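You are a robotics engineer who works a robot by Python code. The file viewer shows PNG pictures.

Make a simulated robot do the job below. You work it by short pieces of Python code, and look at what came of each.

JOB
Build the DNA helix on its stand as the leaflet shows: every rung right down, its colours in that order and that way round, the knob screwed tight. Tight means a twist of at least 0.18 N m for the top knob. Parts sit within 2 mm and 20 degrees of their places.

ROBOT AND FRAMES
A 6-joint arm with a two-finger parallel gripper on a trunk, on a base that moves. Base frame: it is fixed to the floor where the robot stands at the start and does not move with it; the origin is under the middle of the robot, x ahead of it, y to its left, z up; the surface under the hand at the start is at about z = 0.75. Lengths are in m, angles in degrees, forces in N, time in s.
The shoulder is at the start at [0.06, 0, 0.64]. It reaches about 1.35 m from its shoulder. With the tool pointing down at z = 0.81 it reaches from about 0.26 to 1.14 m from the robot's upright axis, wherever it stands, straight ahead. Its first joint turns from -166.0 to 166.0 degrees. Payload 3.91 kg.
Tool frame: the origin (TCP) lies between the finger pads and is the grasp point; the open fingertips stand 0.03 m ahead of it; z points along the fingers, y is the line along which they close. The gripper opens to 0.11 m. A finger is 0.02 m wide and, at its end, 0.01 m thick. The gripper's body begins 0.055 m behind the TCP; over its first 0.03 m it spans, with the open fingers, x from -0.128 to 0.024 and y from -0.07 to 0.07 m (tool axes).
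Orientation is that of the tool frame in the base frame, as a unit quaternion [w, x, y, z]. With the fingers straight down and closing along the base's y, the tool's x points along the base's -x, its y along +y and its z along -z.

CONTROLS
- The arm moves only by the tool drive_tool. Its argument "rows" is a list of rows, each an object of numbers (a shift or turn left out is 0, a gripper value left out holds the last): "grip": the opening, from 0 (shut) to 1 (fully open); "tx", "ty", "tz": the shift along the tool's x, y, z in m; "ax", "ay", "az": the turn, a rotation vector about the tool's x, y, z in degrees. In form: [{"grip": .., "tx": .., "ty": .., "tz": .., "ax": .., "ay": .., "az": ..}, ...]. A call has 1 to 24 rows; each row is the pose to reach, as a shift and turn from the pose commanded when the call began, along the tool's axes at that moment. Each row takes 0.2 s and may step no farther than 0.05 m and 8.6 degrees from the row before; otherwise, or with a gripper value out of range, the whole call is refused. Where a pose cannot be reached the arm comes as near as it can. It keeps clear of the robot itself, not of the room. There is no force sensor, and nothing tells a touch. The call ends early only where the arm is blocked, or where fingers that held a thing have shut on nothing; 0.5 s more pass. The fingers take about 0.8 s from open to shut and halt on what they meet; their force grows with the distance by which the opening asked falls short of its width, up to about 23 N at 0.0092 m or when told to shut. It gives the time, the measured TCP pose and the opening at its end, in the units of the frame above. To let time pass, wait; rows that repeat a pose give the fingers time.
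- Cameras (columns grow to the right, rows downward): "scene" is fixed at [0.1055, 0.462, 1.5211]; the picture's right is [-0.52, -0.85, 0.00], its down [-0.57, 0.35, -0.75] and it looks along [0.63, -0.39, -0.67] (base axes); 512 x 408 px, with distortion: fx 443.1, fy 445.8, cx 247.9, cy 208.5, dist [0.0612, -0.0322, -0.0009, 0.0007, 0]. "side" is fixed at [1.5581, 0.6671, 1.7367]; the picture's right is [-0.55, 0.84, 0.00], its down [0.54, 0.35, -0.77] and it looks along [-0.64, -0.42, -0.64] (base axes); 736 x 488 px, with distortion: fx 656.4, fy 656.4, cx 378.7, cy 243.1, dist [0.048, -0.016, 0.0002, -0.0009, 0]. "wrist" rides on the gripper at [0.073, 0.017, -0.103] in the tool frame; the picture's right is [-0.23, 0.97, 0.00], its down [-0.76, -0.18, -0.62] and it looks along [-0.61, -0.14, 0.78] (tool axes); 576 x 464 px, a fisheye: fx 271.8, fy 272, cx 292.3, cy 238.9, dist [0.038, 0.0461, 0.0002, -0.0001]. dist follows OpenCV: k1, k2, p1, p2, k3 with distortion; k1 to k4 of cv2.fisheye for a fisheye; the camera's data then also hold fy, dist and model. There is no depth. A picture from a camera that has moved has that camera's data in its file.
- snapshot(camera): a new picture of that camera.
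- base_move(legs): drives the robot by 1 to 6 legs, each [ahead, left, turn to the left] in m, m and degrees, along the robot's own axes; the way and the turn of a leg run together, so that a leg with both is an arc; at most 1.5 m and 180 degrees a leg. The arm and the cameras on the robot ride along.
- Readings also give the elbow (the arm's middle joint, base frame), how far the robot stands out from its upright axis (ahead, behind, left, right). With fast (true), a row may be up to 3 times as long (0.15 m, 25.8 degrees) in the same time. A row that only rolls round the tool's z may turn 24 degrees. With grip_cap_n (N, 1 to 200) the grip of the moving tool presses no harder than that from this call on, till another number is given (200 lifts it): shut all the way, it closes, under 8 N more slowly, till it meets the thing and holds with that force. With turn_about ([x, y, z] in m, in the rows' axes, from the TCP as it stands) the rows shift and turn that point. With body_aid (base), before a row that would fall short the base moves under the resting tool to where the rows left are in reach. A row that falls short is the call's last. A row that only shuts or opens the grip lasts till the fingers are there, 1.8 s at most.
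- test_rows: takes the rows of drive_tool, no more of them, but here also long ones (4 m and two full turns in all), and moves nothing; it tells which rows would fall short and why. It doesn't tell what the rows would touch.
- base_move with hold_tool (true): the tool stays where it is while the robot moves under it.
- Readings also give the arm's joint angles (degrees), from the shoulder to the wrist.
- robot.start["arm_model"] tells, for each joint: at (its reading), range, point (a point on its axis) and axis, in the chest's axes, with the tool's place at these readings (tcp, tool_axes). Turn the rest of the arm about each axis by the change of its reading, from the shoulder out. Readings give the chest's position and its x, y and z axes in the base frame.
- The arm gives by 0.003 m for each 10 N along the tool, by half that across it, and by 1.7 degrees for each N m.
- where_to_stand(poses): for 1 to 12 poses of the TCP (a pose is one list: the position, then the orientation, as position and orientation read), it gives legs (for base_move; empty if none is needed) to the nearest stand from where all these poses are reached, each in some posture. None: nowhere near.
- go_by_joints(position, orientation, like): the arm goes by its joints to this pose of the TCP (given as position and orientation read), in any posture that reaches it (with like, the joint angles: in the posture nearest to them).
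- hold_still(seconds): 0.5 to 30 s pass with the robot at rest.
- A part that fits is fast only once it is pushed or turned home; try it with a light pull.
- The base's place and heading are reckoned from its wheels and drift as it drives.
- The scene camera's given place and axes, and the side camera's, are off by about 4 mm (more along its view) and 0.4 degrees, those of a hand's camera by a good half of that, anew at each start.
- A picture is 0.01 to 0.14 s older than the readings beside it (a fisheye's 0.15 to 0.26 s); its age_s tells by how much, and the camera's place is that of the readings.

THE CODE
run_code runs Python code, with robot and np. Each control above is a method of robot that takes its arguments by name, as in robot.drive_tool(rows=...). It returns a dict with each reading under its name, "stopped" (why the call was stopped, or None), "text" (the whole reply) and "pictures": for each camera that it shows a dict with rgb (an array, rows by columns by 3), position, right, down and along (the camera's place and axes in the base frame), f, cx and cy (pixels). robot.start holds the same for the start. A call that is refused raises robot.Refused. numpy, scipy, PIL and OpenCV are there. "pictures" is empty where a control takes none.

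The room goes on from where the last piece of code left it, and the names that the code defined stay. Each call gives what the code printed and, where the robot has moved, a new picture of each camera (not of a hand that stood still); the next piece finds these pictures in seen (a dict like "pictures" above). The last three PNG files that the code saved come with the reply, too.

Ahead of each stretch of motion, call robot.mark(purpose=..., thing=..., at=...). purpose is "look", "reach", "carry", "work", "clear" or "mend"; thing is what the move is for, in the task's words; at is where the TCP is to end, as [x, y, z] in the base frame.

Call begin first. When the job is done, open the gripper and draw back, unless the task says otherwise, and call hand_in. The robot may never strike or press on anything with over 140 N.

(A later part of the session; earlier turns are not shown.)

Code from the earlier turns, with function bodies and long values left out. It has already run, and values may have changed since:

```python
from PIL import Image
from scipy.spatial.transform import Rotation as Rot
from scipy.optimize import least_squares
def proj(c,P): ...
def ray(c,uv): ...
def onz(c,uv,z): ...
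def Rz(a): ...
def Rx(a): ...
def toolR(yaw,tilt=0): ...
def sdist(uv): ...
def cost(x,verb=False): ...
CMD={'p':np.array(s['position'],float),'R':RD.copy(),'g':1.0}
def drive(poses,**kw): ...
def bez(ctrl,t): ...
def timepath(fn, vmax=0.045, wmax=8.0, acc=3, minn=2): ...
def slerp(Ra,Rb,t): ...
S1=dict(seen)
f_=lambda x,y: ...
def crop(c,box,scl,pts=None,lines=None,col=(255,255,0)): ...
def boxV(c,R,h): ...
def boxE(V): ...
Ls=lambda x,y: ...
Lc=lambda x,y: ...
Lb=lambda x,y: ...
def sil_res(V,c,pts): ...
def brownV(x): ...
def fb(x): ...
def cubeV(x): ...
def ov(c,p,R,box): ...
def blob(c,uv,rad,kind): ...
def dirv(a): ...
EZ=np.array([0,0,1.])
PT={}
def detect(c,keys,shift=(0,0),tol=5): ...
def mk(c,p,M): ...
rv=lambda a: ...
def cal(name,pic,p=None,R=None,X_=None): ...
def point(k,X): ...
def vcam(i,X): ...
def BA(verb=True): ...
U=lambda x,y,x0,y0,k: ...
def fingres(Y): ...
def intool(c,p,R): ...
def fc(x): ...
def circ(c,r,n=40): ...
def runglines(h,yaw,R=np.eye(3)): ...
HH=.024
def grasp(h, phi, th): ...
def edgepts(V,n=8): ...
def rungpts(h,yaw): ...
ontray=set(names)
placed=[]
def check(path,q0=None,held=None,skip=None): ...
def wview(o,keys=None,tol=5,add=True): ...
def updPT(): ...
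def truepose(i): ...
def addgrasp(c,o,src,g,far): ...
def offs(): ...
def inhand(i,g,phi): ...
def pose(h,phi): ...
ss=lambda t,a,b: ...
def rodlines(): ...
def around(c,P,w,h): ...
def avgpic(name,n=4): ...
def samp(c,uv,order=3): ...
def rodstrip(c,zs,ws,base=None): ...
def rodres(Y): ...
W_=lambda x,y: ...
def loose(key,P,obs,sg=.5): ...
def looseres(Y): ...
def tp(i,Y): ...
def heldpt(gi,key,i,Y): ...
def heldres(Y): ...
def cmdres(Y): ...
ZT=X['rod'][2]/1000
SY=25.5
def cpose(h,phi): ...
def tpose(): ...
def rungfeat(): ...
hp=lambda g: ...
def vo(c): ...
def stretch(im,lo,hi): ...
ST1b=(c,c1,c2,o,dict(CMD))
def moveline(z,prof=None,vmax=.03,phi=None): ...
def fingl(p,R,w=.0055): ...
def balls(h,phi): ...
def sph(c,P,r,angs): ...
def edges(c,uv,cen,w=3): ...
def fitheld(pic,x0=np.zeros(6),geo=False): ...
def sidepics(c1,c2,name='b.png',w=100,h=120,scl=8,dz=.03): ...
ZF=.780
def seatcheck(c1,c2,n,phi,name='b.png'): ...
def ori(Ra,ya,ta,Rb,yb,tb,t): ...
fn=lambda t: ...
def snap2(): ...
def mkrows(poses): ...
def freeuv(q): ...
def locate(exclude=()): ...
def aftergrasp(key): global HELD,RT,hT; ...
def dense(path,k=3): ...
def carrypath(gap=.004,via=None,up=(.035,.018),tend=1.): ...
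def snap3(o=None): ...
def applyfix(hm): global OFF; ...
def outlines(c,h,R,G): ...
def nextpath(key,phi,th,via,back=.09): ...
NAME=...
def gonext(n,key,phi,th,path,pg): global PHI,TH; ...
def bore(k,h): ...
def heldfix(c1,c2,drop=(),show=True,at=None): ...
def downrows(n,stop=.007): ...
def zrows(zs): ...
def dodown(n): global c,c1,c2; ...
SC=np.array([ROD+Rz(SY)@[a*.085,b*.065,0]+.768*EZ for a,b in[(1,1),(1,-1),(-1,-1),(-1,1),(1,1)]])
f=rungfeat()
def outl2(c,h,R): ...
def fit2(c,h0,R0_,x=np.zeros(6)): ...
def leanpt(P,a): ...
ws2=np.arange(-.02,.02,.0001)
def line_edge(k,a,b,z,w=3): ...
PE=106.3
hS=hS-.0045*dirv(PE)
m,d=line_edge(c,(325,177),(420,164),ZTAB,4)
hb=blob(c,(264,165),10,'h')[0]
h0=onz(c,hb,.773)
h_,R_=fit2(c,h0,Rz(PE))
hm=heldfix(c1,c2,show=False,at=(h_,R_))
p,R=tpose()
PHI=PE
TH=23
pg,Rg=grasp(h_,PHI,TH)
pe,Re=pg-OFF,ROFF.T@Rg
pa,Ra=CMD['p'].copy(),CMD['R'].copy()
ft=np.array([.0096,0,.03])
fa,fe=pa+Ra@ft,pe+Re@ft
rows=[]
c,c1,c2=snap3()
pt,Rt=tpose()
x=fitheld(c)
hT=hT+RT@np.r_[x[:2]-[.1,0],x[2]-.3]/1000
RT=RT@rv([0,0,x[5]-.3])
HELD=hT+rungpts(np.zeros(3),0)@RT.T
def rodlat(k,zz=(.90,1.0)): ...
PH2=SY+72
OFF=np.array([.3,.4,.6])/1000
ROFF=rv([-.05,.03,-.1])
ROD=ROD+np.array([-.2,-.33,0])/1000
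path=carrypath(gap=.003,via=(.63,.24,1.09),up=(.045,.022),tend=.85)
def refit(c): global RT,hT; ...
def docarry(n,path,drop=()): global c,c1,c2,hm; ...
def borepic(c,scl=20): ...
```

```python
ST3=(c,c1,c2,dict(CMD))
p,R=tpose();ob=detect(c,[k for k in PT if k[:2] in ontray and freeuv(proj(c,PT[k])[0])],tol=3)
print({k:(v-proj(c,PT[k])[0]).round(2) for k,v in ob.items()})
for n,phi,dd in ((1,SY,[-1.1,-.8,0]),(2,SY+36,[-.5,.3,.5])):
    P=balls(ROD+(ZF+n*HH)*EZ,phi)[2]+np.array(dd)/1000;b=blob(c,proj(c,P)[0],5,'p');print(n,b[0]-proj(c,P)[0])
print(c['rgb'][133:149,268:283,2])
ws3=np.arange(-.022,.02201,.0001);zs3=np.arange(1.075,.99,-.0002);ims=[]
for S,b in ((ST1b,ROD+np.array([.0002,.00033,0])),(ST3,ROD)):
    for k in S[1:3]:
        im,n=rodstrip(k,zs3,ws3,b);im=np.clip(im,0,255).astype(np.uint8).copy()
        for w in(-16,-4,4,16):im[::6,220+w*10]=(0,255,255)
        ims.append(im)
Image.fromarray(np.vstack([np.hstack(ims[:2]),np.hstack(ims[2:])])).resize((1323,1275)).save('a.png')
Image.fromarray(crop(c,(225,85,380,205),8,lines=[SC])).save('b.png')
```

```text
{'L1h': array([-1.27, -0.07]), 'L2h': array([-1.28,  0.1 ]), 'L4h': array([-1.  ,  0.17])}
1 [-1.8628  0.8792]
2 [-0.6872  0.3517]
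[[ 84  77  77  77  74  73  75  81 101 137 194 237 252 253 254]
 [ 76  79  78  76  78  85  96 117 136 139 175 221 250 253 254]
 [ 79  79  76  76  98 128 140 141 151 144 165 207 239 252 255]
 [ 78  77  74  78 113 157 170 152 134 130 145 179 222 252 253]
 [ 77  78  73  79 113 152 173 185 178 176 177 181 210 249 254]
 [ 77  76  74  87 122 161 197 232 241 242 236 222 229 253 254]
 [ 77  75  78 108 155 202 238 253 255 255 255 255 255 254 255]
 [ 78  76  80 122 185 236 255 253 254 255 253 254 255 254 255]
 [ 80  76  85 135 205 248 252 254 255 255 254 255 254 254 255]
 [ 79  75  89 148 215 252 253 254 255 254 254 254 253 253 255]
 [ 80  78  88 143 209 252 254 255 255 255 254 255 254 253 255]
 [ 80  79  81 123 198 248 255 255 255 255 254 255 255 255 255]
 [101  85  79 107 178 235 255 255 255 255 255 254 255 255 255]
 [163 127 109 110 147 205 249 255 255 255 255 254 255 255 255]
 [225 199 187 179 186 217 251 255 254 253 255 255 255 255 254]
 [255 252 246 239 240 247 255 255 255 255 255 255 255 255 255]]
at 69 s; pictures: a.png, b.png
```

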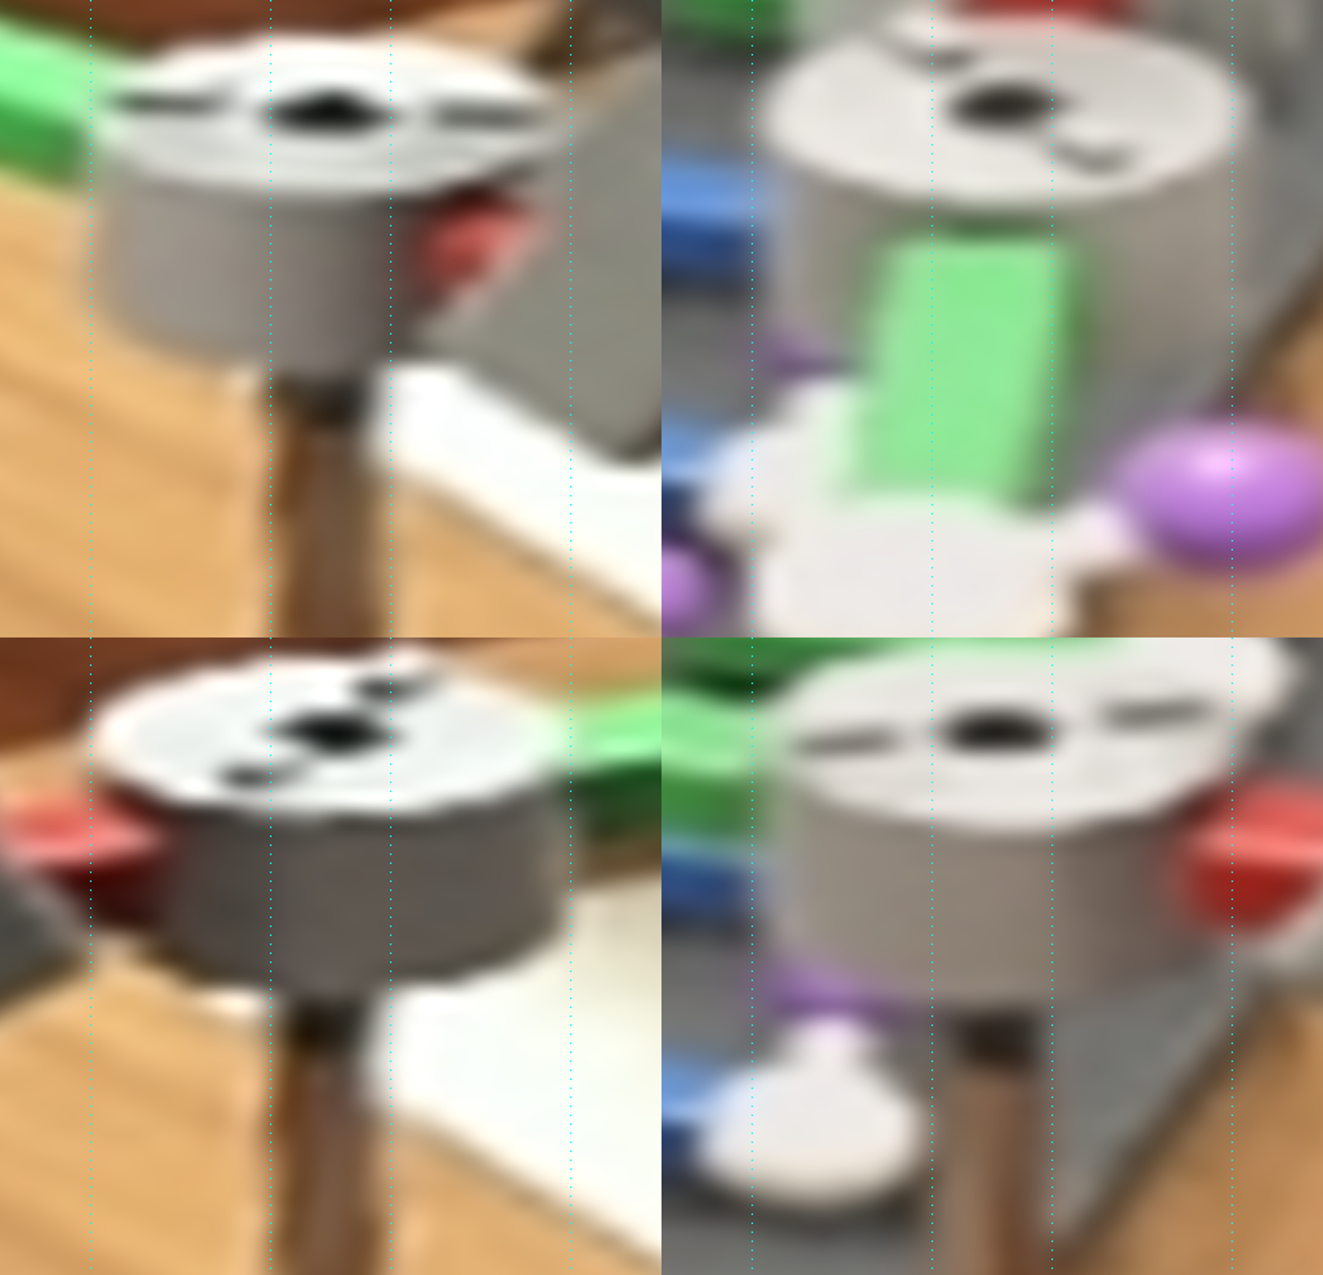

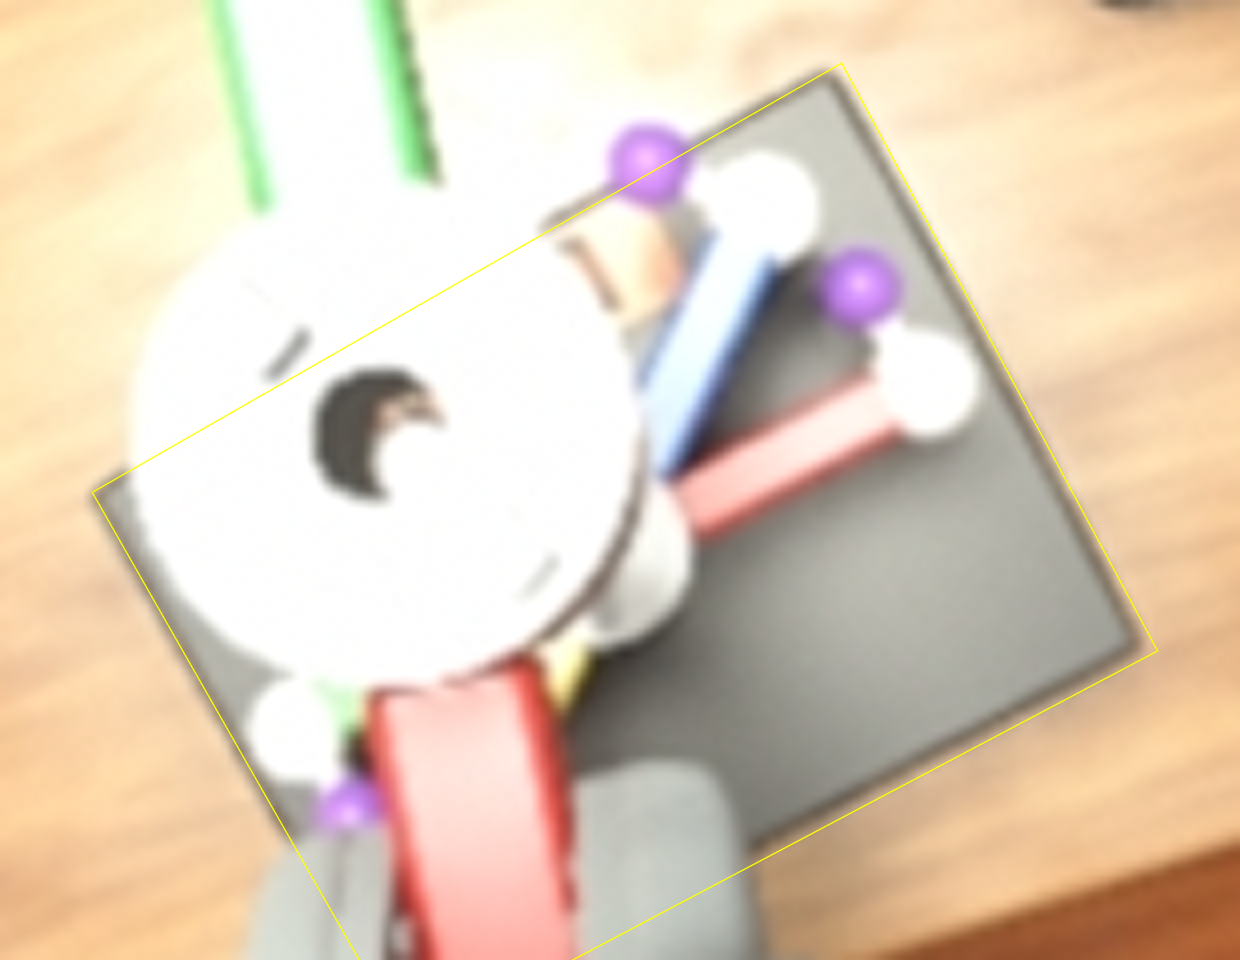

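```python
OFF=OFF+np.array([-1.3,-.05,.5])/1000
def latfix(c1,c2):
    p,R=tpose();h=p+R@hT;A=[];b=[]
    for k in(c1,c2):
        u_=bore(k,h)
        if u_ is None or np.linalg.norm(u_[0]-proj(k,h)[0])>2:print('bore hidden');continue
        d=ray(k,u_[0])[0];n=np.cross(d,EZ);n/=np.linalg.norm(n);A.append(n[:2]);b.append(n@(k['position']-ROD)*1000)
    print('sideways offsets',np.round(b,2),'-> hub - rod',np.linalg.solve(A,b).round(2) if len(b)==2 else None)
def tipfit(c):
    # centre of the bright tip against the centre of the bore's rim
    p,R=tpose();c=cal('wrist',c,p,R);h=p+R@hT;Rr=R@RT;d=np.zeros(2);an=np.arange(0,360,10);rs=np.arange(.001,.0052,.00005);dz=h[2]-ZT
    for it in range(3):
        cen=h+Rr@np.r_[d,-dz];pts=[]
        for a in an:
            P=cen+np.outer(rs,Rr@dirv(a));I=samp(c,proj(c,P)).mean(-1);j=I.argmin()
            if I[0]-I[j]<45:continue
            k=np.argmax(I<(I[0]+I[j])/2);pts.append(d+rs[k]*dirv(a)[:2])
        pts=np.array(pts);r=least_squares(lambda x:np.r_[np.linalg.norm(pts*1000-x[:2],axis=1)-x[2],(x[2]-3.05)*1.5],[0,0,3.],loss='soft_l1',f_scale=.1);d=r.x[:2]/1000
    e=-Rr@np.r_[d,0];print('tip fit: n',len(pts),'r',r.x[2].round(2),'res',r.fun.std().round(2),'tip in rung (out,side)',r.x[:2].round(2),'hub - rod',(e[:2]*1000).round(2));return e
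o=drive(zrows(ZT+HH+np.array([.0015,-.001,-.005,-.009,-.012])));o=robot.hold_still(seconds=.5)
c,c1,c2=snap3();fitheld(c);latfix(c1,c2);e=tipfit(c);Image.fromarray(borepic(c,20)).save('a.png')
```

```text
t 70.4 pos [0.7783, 0.2486, 1.0574] err mm [-1.   0.1  0.9] deg [ 0.04  0.13 -0.37] w 0.011 q [-24.9, 18.3, 0.0, 70.0, -22.2, 98.0, -74.8]
in hand: shift mm (out,side,up) [0.09 0.03 0.65] turn (roll,pitch + = far end up,yaw) [ 0.28 -0.25  0.06] med 0.15 
sideways offsets [-0.35  0.37] -> hub - rod [-0.06  0.4 ]
tip fit: n 29 r 3.12 res 0.07 tip in rung (out,side) [-0.76 -0.83] hub - rod [-0.93  0.65]
at 71 s; pictures: scene, wrist, side, a.png
```

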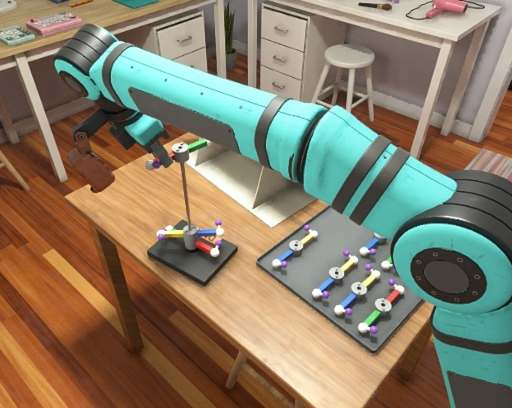

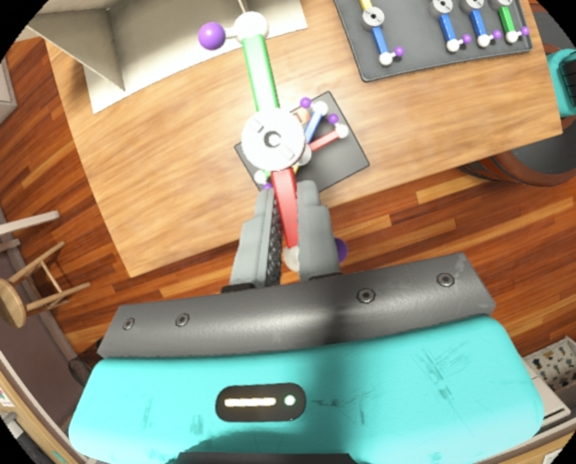

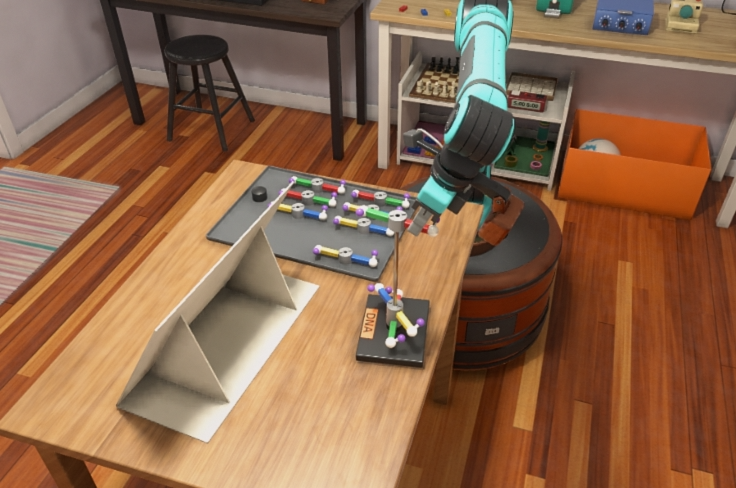

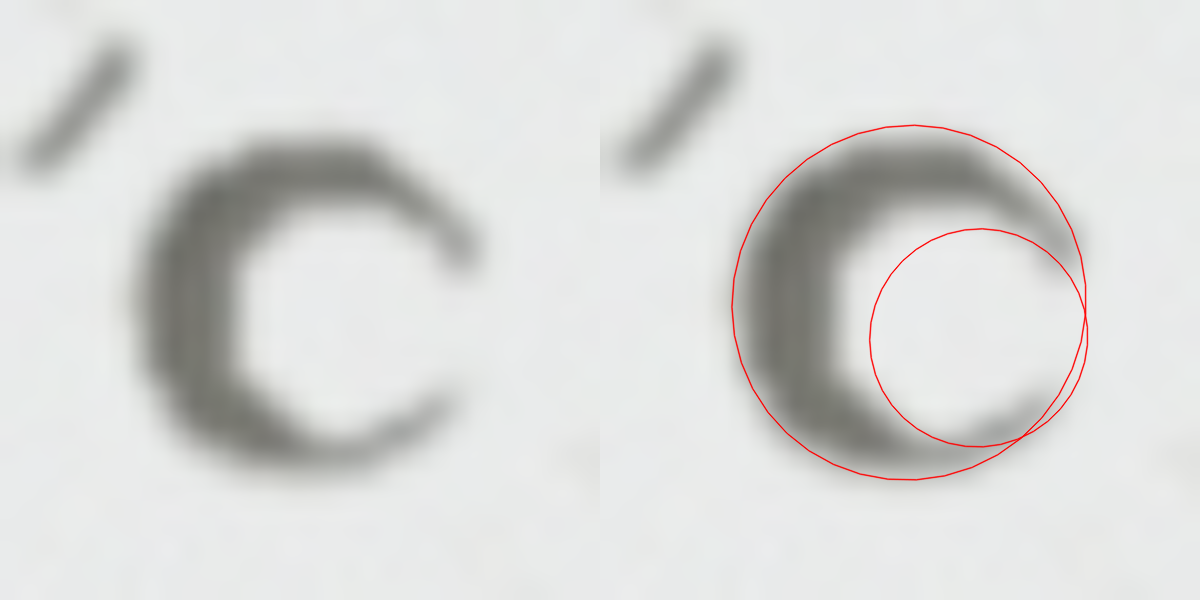

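```python
OFF=OFF+np.r_[e[:2],0]
o=drive(zrows(ZT+HH+np.array([-.013,-.014])));o=robot.hold_still(seconds=.5)
c,c1,c2=snap3();latfix(c1,c2);e=tipfit(c);Image.fromarray(borepic(c,20)).save('a.png')
```

```text
t 71.5 pos [0.7807, 0.2489, 1.0559] err mm [0.4 1.1 1.4] deg [ 0.04  0.13 -0.37] w 0.011 q [-24.8, 18.3, 0.0, 70.1, -22.1, 97.8, -74.9]
sideways offsets [ 0.26 -1.08] -> hub - rod [ 0.99 -0.66]
tip fit: n 19 r 3.22 res 0.1 tip in rung (out,side) [0.37 0.01] hub - rod [ 0.06 -0.36]
at 72 s; pictures: scene, wrist, side, a.png
```

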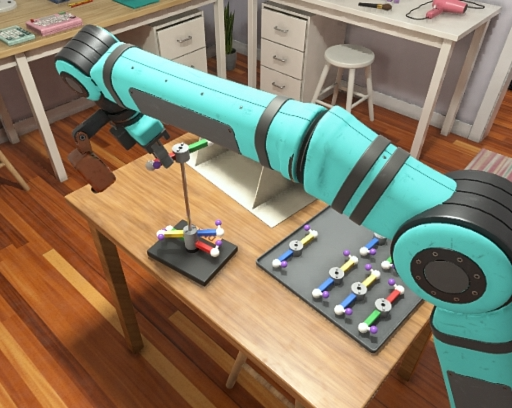

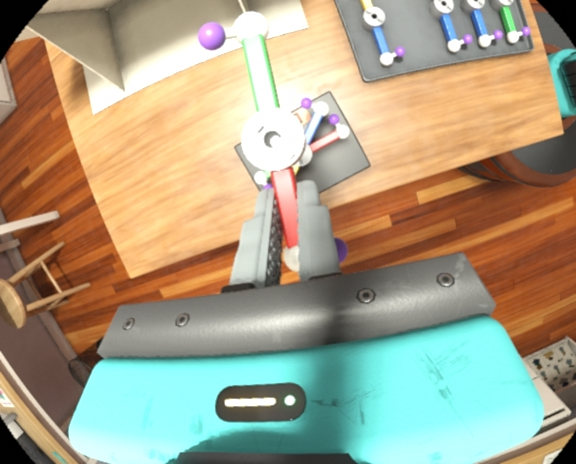

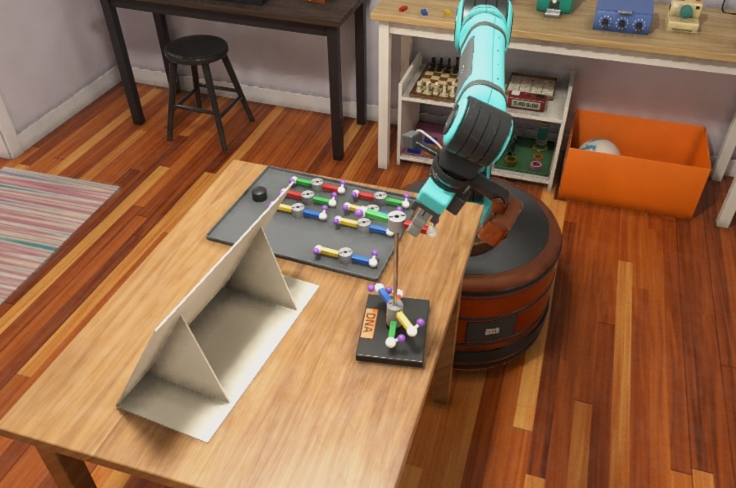

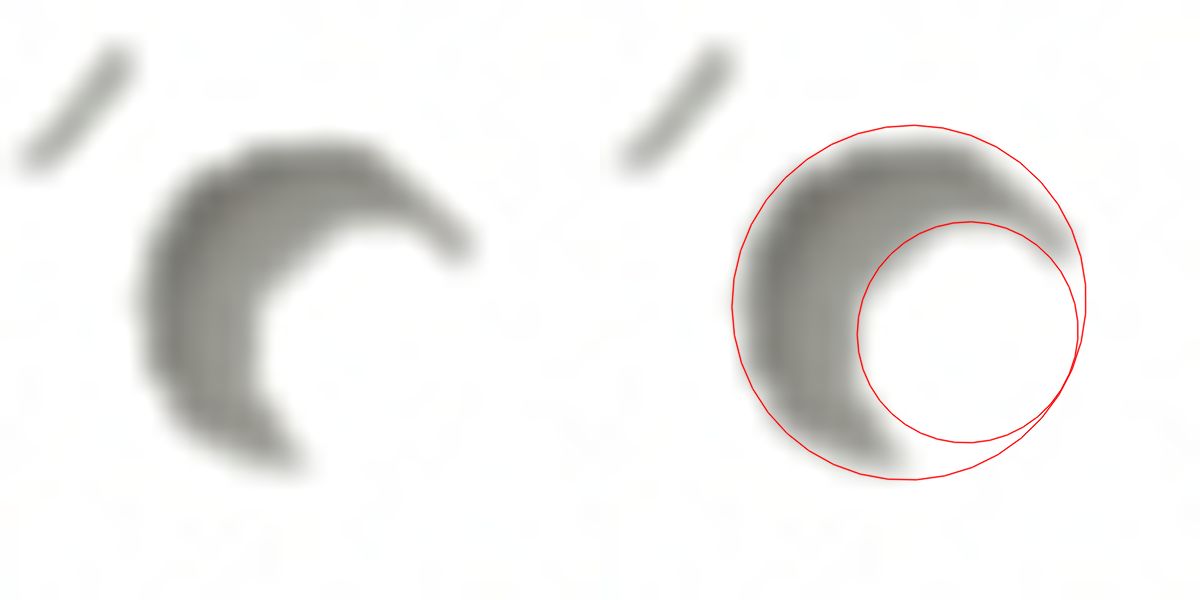

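```python
OFF=OFF+np.array([.1,-.2,0])/1000
def hubz(c1,c2):
    p,R=tpose();h=p+R@hT;out=[]
    for k in(c1,c2):
        u_=bore(k,h)
        if u_ is None:out.append(None);continue
        u0=proj(k,h)[0];up=proj(k,h+.001*EZ)[0]-u0;out.append(round(float((u_[0]-u0)@up/(up@up)),1))
    print('hub above commanded, mm',out)
hubz(c1,c2)
o=drive(zrows(ZT+HH+np.array([-.016,-.018,-.020,-.0215])))
c,c1,c2=snap3();fitheld(c);hubz(c1,c2);e=tipfit(c);Image.fromarray(borepic(c,12)).save('a.png');hm=heldfix(c1,c2)
```

```text
hub above commanded, mm [0.6, -1.3]
t 73.1 pos [0.7814, 0.2486, 1.0476] err mm [1.2 0.6 0.6] deg [-0.05  0.2  -0.38] w 0.011 q [-24.8, 18.3, 0.0, 71.1, -22.1, 97.0, -74.5]
in hand: shift mm (out,side,up) [0.08 0.01 0.61] turn (roll,pitch + = far end up,yaw) [ 0.26 -0.24  0.1 ] med 0.16 
hub above commanded, mm [1.1, -1.7]
tip fit: n 30 r 3.08 res 0.09 tip in rung (out,side) [ 0.28 -0.07] hub - rod [-0.03 -0.28]
0h [ 0.07 -0.5 ]; 0p0 [-0.11 -0.46]; 0p1 x; 1h [-1.    0.75]; 1p0 x; 1p1 [-0.76  0.68];  
 offset [ 2.08 -0.8  -0.52] max res 0.12 hub - rod, bias taken off [   2.38   -1.15 1036.5 ]
at 73 s; pictures: scene, wrist, side, a.png, c.png
```

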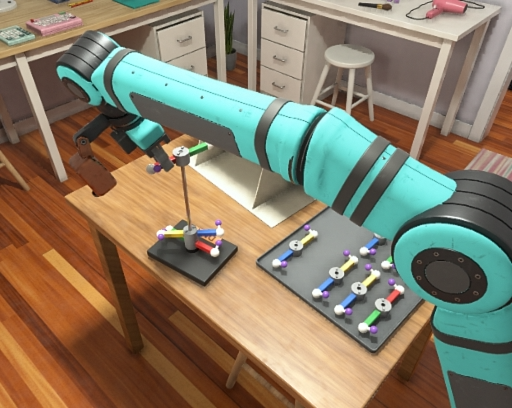

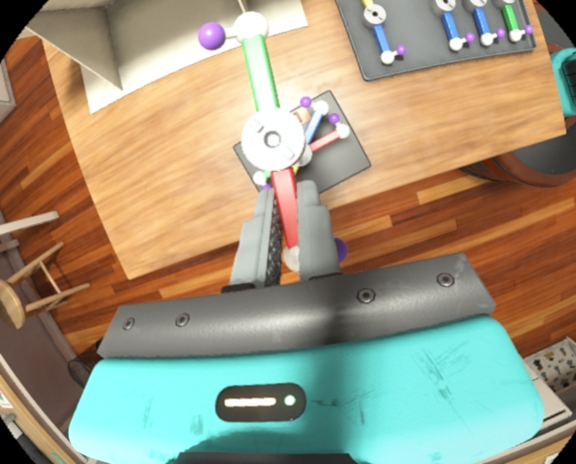

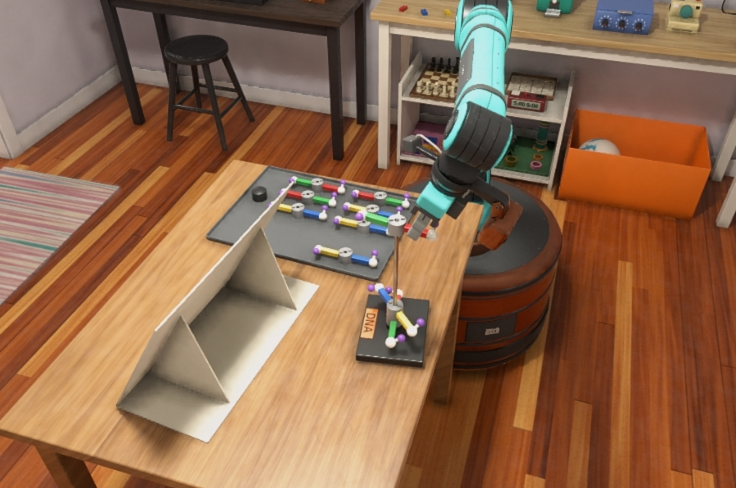

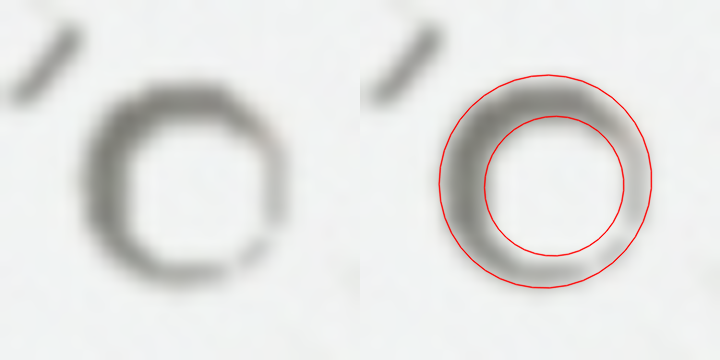

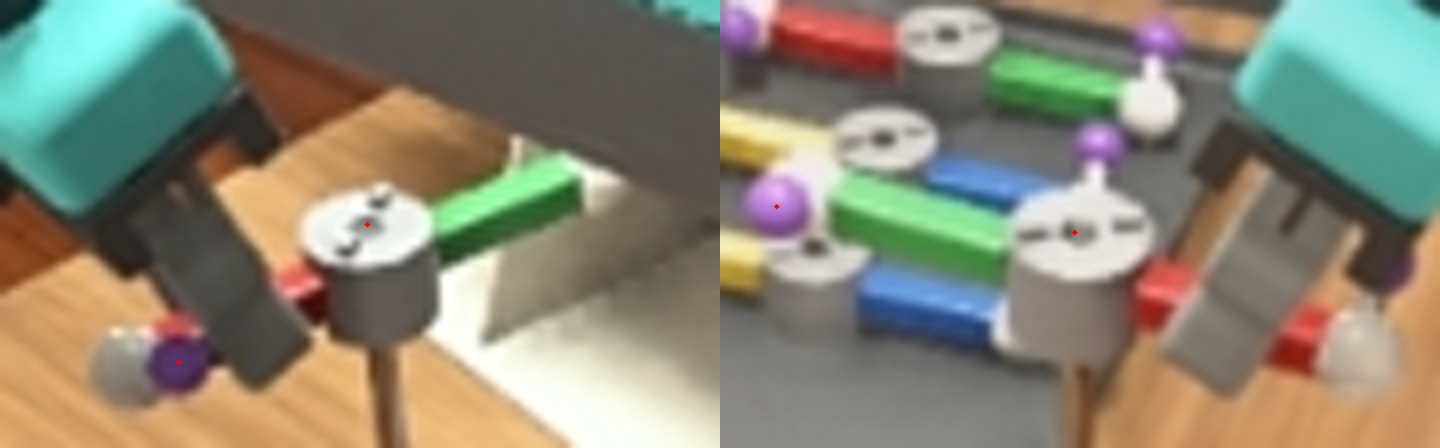

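```python
def downrows(n,stop=.007):
    z=ZF+n*HH;zs=list(ZT+HH-np.array([.025,.032]))
    D=zs[-1]-(z+stop);k=1
    while True:
        w=np.array([min(1,(i+1.4)/3,(k-i)/3) for i in range(k)])
        if w.sum()*.032>=D:break
        k+=1
    return np.array(zs+list(zs[-1]-np.cumsum(w)/w.sum()*D))
def dodown(n):
    global c,c1,c2
    z=ZF+n*HH
    drive(zrows(downrows(n)));c,c1,c2=snap3();x=fitheld(c)
    if abs(x[2])>2 or abs(x[4])>1.5:
        print('SHIFTED');sidepics(c1,c2,dz=0,w=90,h=80,scl=8);return False
    robot.mark(purpose='work',thing=NAME[n],at=pose(ROD+z*EZ,PH2)[0].tolist())
    drive(zrows(z+np.array([.003,.0005,-.0008])));c,c1,c2=snap3();fitheld(c);seatcheck(c1,c2,n,PH2);placed.append((ROD+z*EZ,PH2));return True
OFF[2]=.0011;OFF[1]-=.0002
dodown(3);print(OFF)
```

```text
t 75.3 pos [0.7806, 0.2477, 0.8692] err mm [ 0.4 -0.5  1.5] deg [ 0.04  0.13 -0.37] w 0.011 q [-24.8, 19.5, 0.0, 88.1, -22.3, 80.1, -67.6]
in hand: shift mm (out,side,up) [ 0.09 -0.01  0.81] turn (roll,pitch + = far end up,yaw) [ 0.7  -0.4   0.09] med 0.13 
t 76.0 pos [0.78, 0.2494, 0.8635] err mm [-0.2  1.2  3.6] deg [-0.36  0.05 -0.2 ] w 0.011 q [-24.9, 19.7, 0.0, 88.5, -22.6, 79.6, -67.3]
in hand: shift mm (out,side,up) [ 0.13 -0.03  0.81] turn (roll,pitch + = far end up,yaw) [ 0.47 -0.35  0.05] med 0.14 
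  ball 0 cam 0 [ 0.29 -0.48] size 1.03 px per mm up [-0.06 -0.33]
  ball 1 cam 1 [-0.32 -0.17] size 0.91 px per mm up [-0.01 -0.37]
[-0.0018  0.0006  0.0011]
at 76 s; pictures: scene, wrist, side, b.png
```

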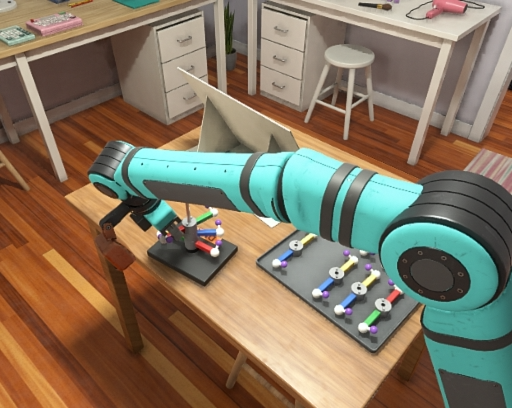

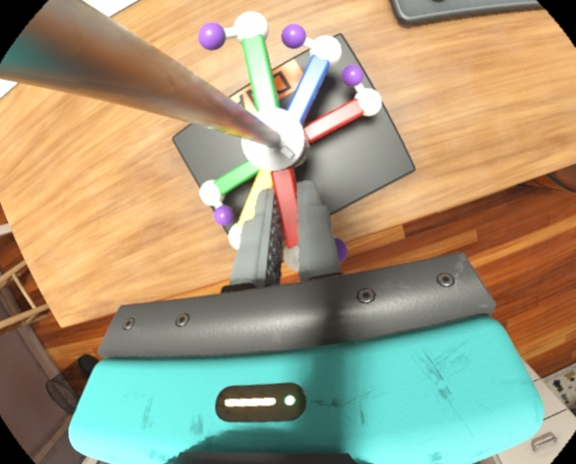

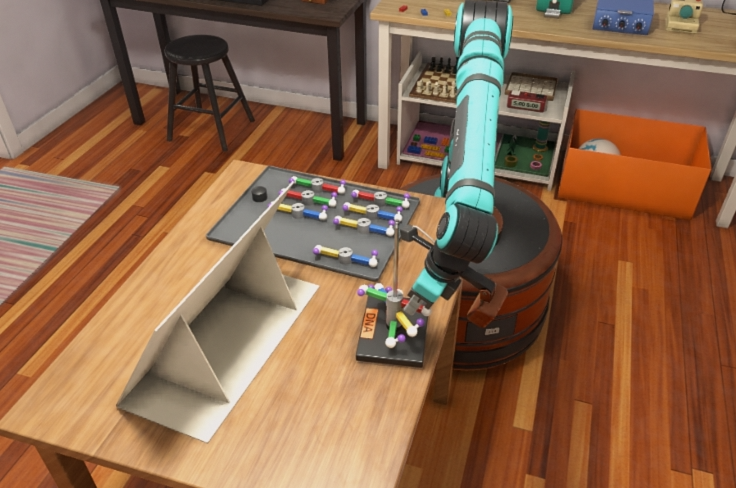

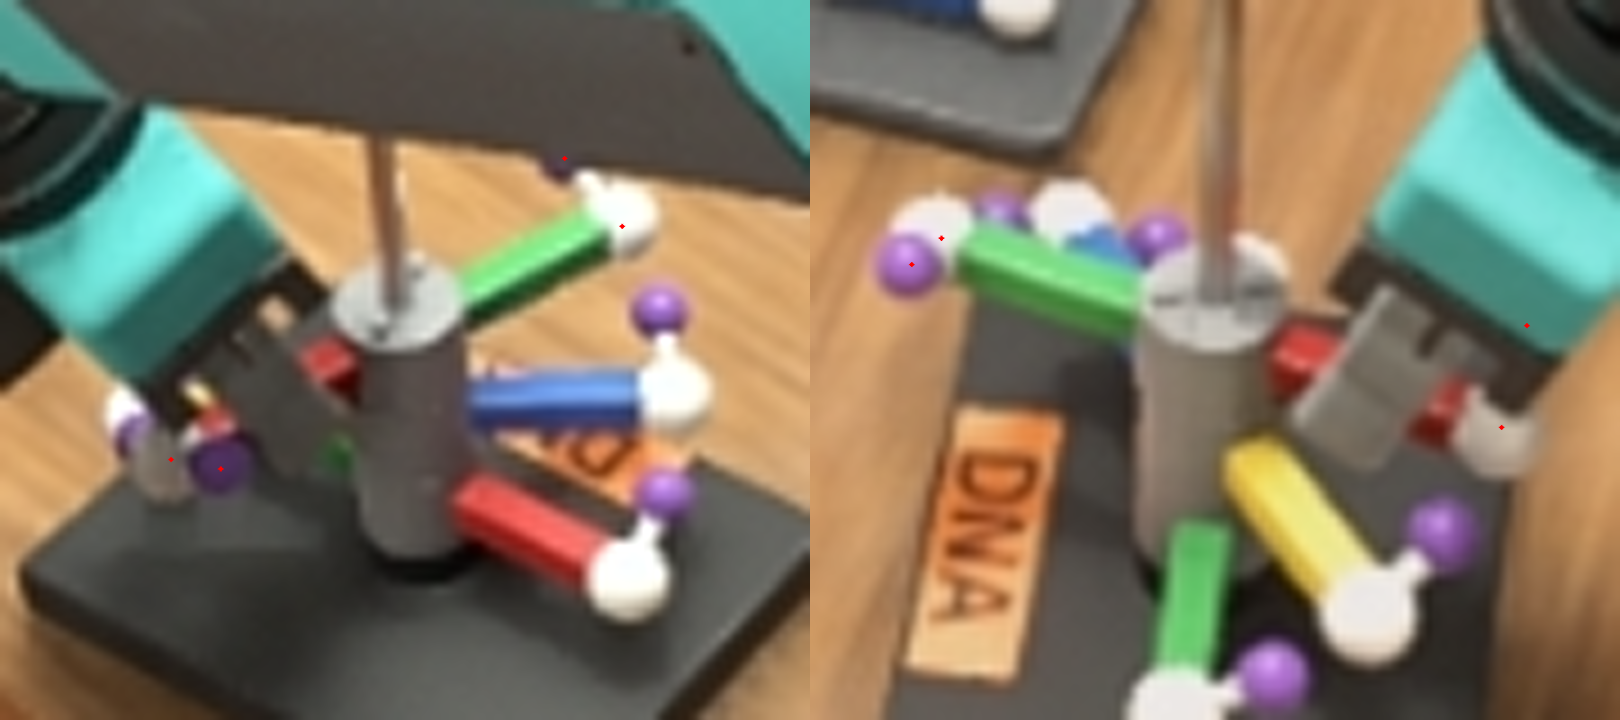

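```python
_check=check
def check2(path,**kw):
    import io,contextlib
    b=io.StringIO()
    with contextlib.redirect_stdout(b):_check(dense(path),**kw)
    t=b.getvalue();print(t,end='');m=eval(t[t.index('{'):t.index('}')+1])
    lim={('hand','rod'):.011,('hand','tray'):.007,('arm','rod'):.025,('tip','rod'):.02,('tip','helix'):-1,('held','rod'):.012,('held','tray'):.018}
    bad={k:v for k,v in m.items() if v[0]<lim.get(k,.025)}
    tr=robot.test_rows(rows=mkrows(path[:24]))['text'];print(len(path),'rows;',tr)
    assert not bad and tr.startswith('every') and len(path)<=24,bad
OFFT=np.array([-.5,-.2,1.4])/1000
path,pg=nextpath('L4',103.2,23,[(.74,.35,.98),(.62,.22,.96)],back=.10);check2(path,skip='L4')
gonext(4,'L4',103.2,23,path,pg)
```

```text
n 51 close: {('hand', 'rod'): (0.011, 2), ('hand', 'helix'): (0.049, 0), ('tip', 'rod'): (0.025, 0), ('tip', 'helix'): (-0.009, 1)} qmin [-28.   2.   0.  83. -27.  60. -80.] qmax [-12.  20.   0. 117. -22.  87. -68.] dq 2.0
17 rows; every row is in reach
t 76.8 pos [0.7806, 0.2477, 0.8625] err mm [ 0.4 -0.5  1.6] deg [ 0.07 -0.17 -0.23] w 0.0308 q [-24.9, 19.5, 0.0, 88.9, -22.4, 79.1, -67.2]
t 80.6 pos [0.6502, 0.0411, 0.7869] err mm [-1.9 -0.   0.7] deg [0.16 0.11 0.29] w 0.0111 q [-11.7, 4.5, 0.0, 117.3, -26.7, 60.1, -77.8]
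  ball 0 cam 0 [ 0.37 -0.48] size 1.18 px per mm up [-0.06 -0.33]
  ball 0 cam 1 [-0.58  0.36] size 0.96 px per mm up [ 0.03 -0.37]
ball 0 off mm [ 1.1 -1.  -0.3]
  ball 1 cam 0 [-0.1  -0.55] size 0.85 px per mm up [-0.03 -0.33]
  ball 1 cam 1 [-0.37 -0.05] size 0.92 px per mm up [-0.01 -0.37]
ball 1 off mm [ 0.9 -0.2  0.8]
2 features; true-cmd [-1.21 -0.51 -0.12] [-0.04 -0.05 -0.06] rms px 0.07
in hand: shift mm (out,side,up) [-0.07  0.7   0.02] turn (roll,pitch + = far end up,yaw) [0.41 0.3  0.06] med 0.13 
hub in tool, from nominal mm [-0.0672 -0.0927  1.4858] [ 0.0431 -0.0487  0.1115]
at 81 s; pictures: scene, wrist, side, b.png
```

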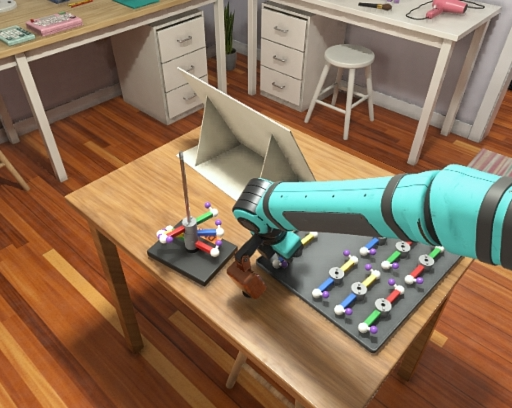

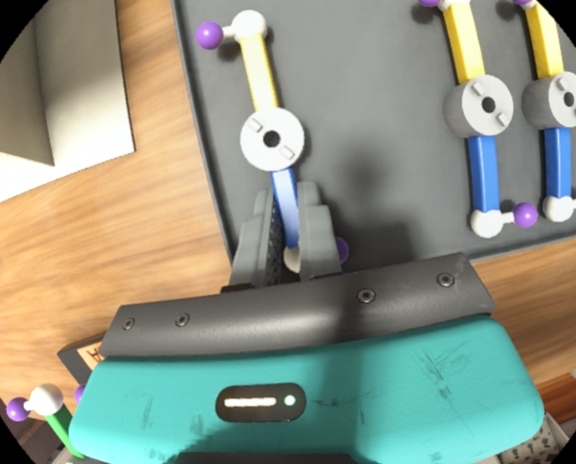

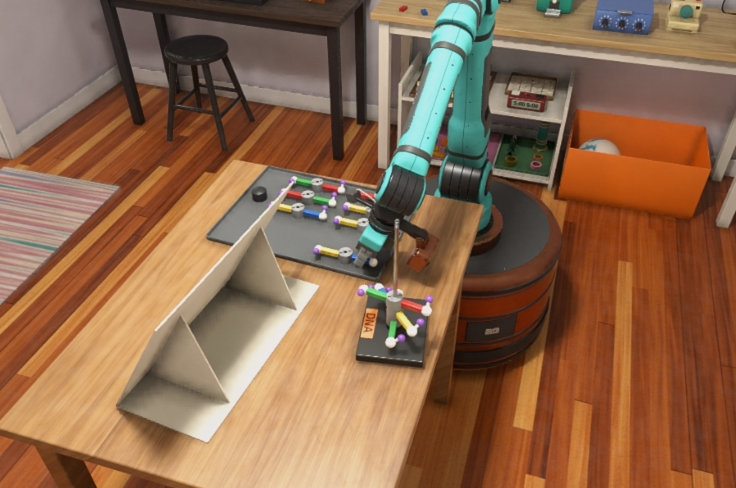

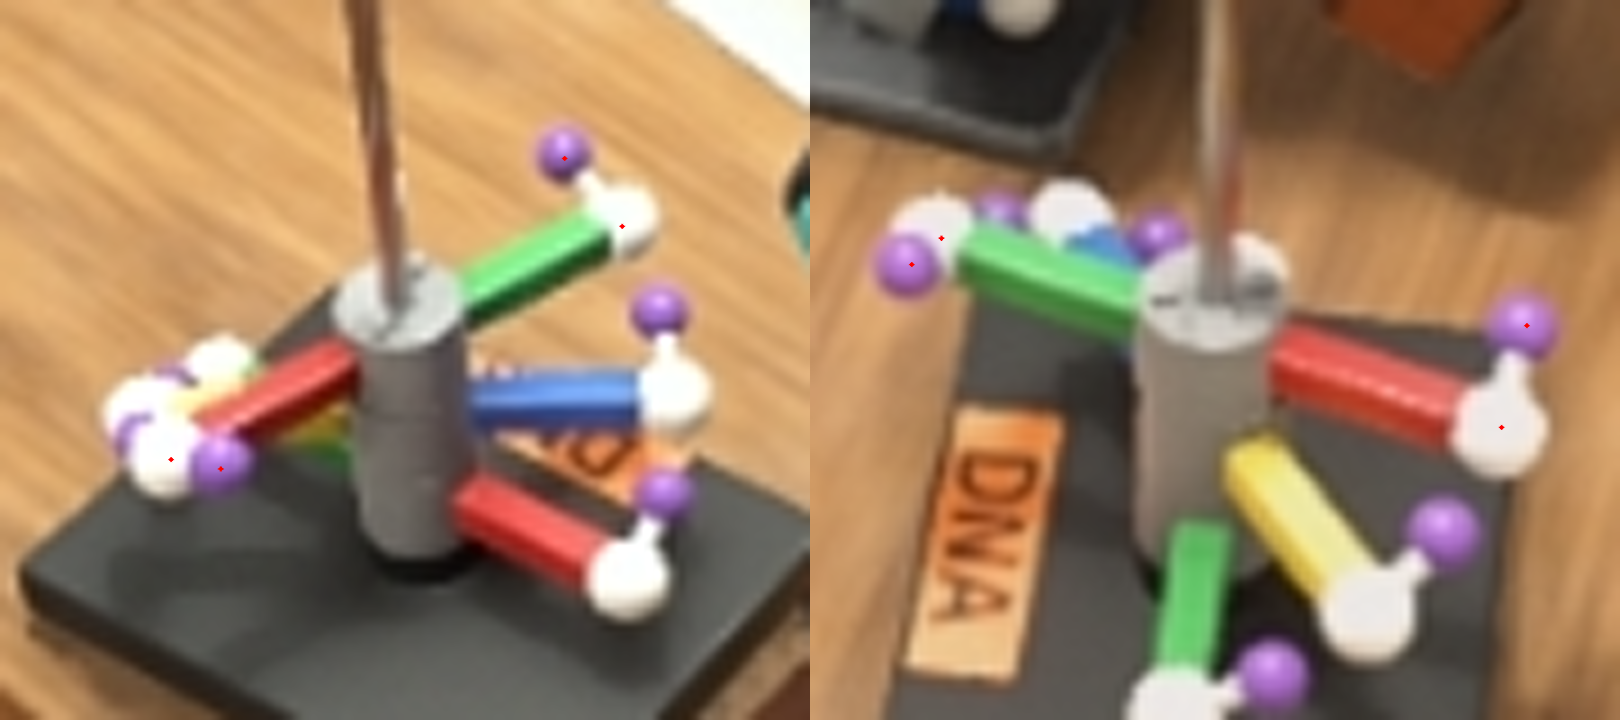

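```python
OFFT=np.array([-.9,-.4,.7])/1000;LB=np.array([.9,-.28])
def latfix(c1,c2):
    p,R=tpose();h=p+R@hT;A=[];b=[]
    for k in(c1,c2):
        u_=bore(k,h)
        if u_ is None or np.linalg.norm(u_[0]-proj(k,h)[0])>2:print('bore hidden');continue
        d=ray(k,u_[0])[0];n=np.cross(d,EZ);n/=np.linalg.norm(n);A.append(n[:2]);b.append(n@(k['position']-ROD)*1000)
    e=np.linalg.solve(A,b)-LB if len(b)==2 else None
    print('sideways offsets',np.round(b,2),'-> hub - rod',e);return e
def docarry(n,path,drop=()):
    global c,c1,c2,hm,e
    robot.mark(purpose='carry',thing=NAME[n],at=pose(ROD+(ZF+n*HH)*EZ,PH2)[0].tolist())
    drive(path);c,c1,c2=snap3();refit(c)
    Image.fromarray(borepic(c,12)).save('a.png');hm=heldfix(c1,c2,drop);e=latfix(c1,c2)
FB=np.array([1.,-.28,0])/1000
PH2=SY+108;OFF=np.array([-1.6,.6,.5])/1000;ROFF=rv([0,.1,-.15])
path=carrypath(gap=.003,via=(.66,.06,1.10),up=(.045,.022),tend=.85);check2(path,held=HELD)
docarry(4,path)
```

```text
n 42 close: {('tip', 'rod'): (0.028, 41), ('held', 'rod'): (0.014, 41)} qmin [ -25.    1.    0.   78.  -27.   61. -108.] qmax [-12.  11.   0. 117. -22.  85. -78.] dq 2.0
14 rows; every row is in reach
t 83.8 pos [0.7553, 0.2368, 1.0707] err mm [0.3 0.7 0.4] deg [-0.27 -0.07  0.03] w 0.0111 q [-24.8, 10.4, 0.0, 79.4, -22.2, 82.7, -107.3]
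in hand: shift mm (out,side,up) [ 0.08 -0.07  0.18] turn (roll,pitch + = far end up,yaw) [-0.98 -0.22 -0.13] med 0.24 
0h x; 0p0 [-0.24 -0.91]; 0p1 x; 1h [-0.59  0.38]; 1p0 x; 1p1 [-0.85  0.53];  
 offset [ 1.89 -0.12  0.36] max res 0.1 hub - rod, bias taken off [   0.95    0.19 1062.29]
bore hidden
sideways offsets [-1.] -> hub - rod None
at 84 s; pictures: scene, wrist, side, a.png, c.png
```

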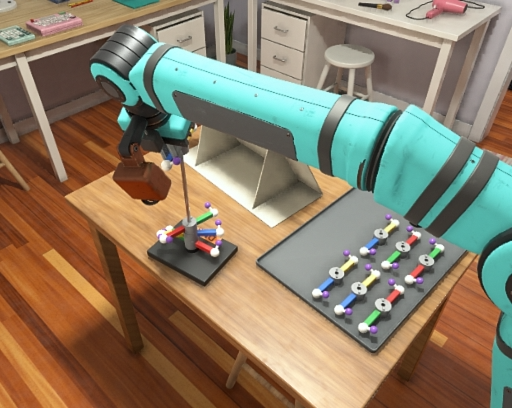

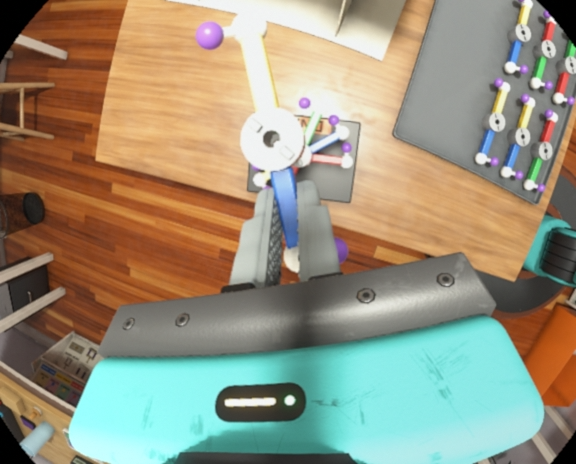

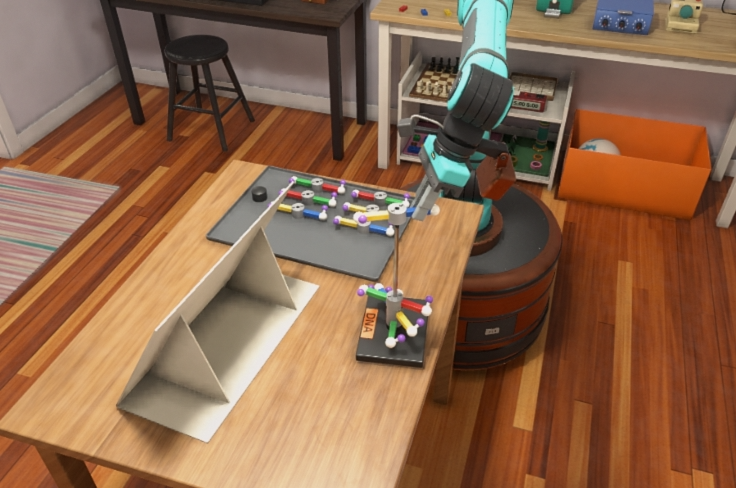

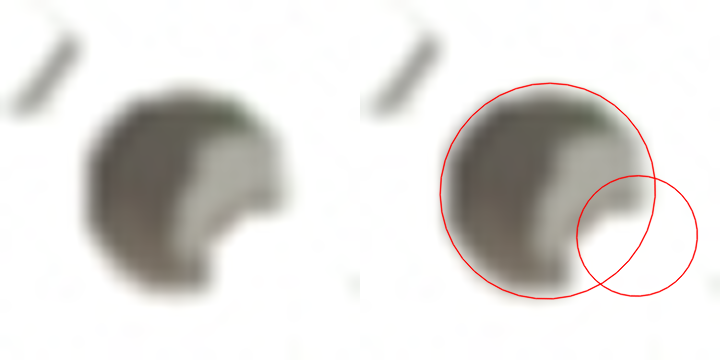

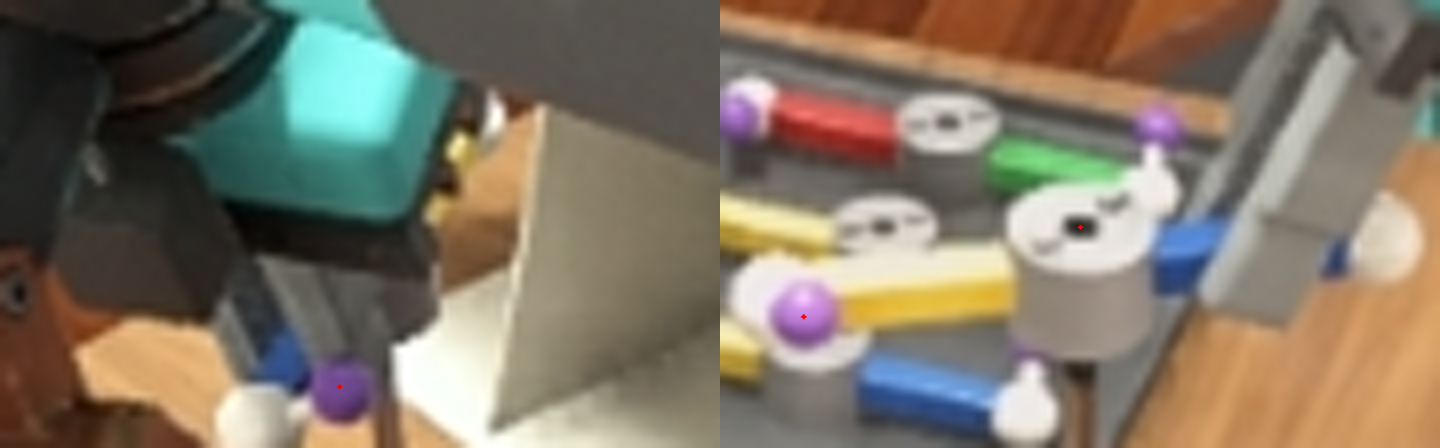

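```python
def enter(e0):
    global OFF,c,c1,c2,e,zref
    OFF=OFF+np.r_[e0,0]/1000
    drive(zrows(ZT+HH+np.array([.001,-.003,-.008,-.0115,-.0125])));o=robot.hold_still(seconds=.5);zref=o['position'][2]-CMD['p'][2]
    c,c1,c2=snap3();fitheld(c);latfix(c1,c2);e=tipfit(c);Image.fromarray(borepic(c,12)).save('a.png')
def passseam():
    global OFF,c,c1,c2,e
    OFF=OFF+.85*np.r_[e[:2],0]
    o=drive(zrows(ZT+HH+np.array([-.0135,-.016,-.019,-.0215])))
    c,c1,c2=snap3();x=fitheld(c);e=tipfit(c);Image.fromarray(borepic(c,12)).save('c.png')
    dz=(o['position'][2]-CMD['p'][2]-zref)*1000;print('held back by mm',round(dz,1),'OFF',OFF*1000)
    return dz<1.3 and x[4]<.3 and np.linalg.norm(e[:2])<.00065
enter([.7,0.])
```

```text
t 85.1 pos [0.7555, 0.2363, 1.0551] err mm [1.4 0.3 0.4] deg [-0.24  0.06  0.04] w 0.0111 q [-24.8, 10.3, 0.0, 81.2, -22.3, 81.2, -106.7]
in hand: shift mm (out,side,up) [ 0.04 -0.02  0.18] turn (roll,pitch + = far end up,yaw) [ 1.11  0.3  -0.09] med 0.19 
bore hidden
sideways offsets [-0.69] -> hub - rod None
tip fit: n 24 r 3.08 res 0.1 tip in rung (out,side) [ 0.02 -0.79] hub - rod [-0.56 -0.56]
at 86 s; pictures: scene, wrist, side, a.png
```

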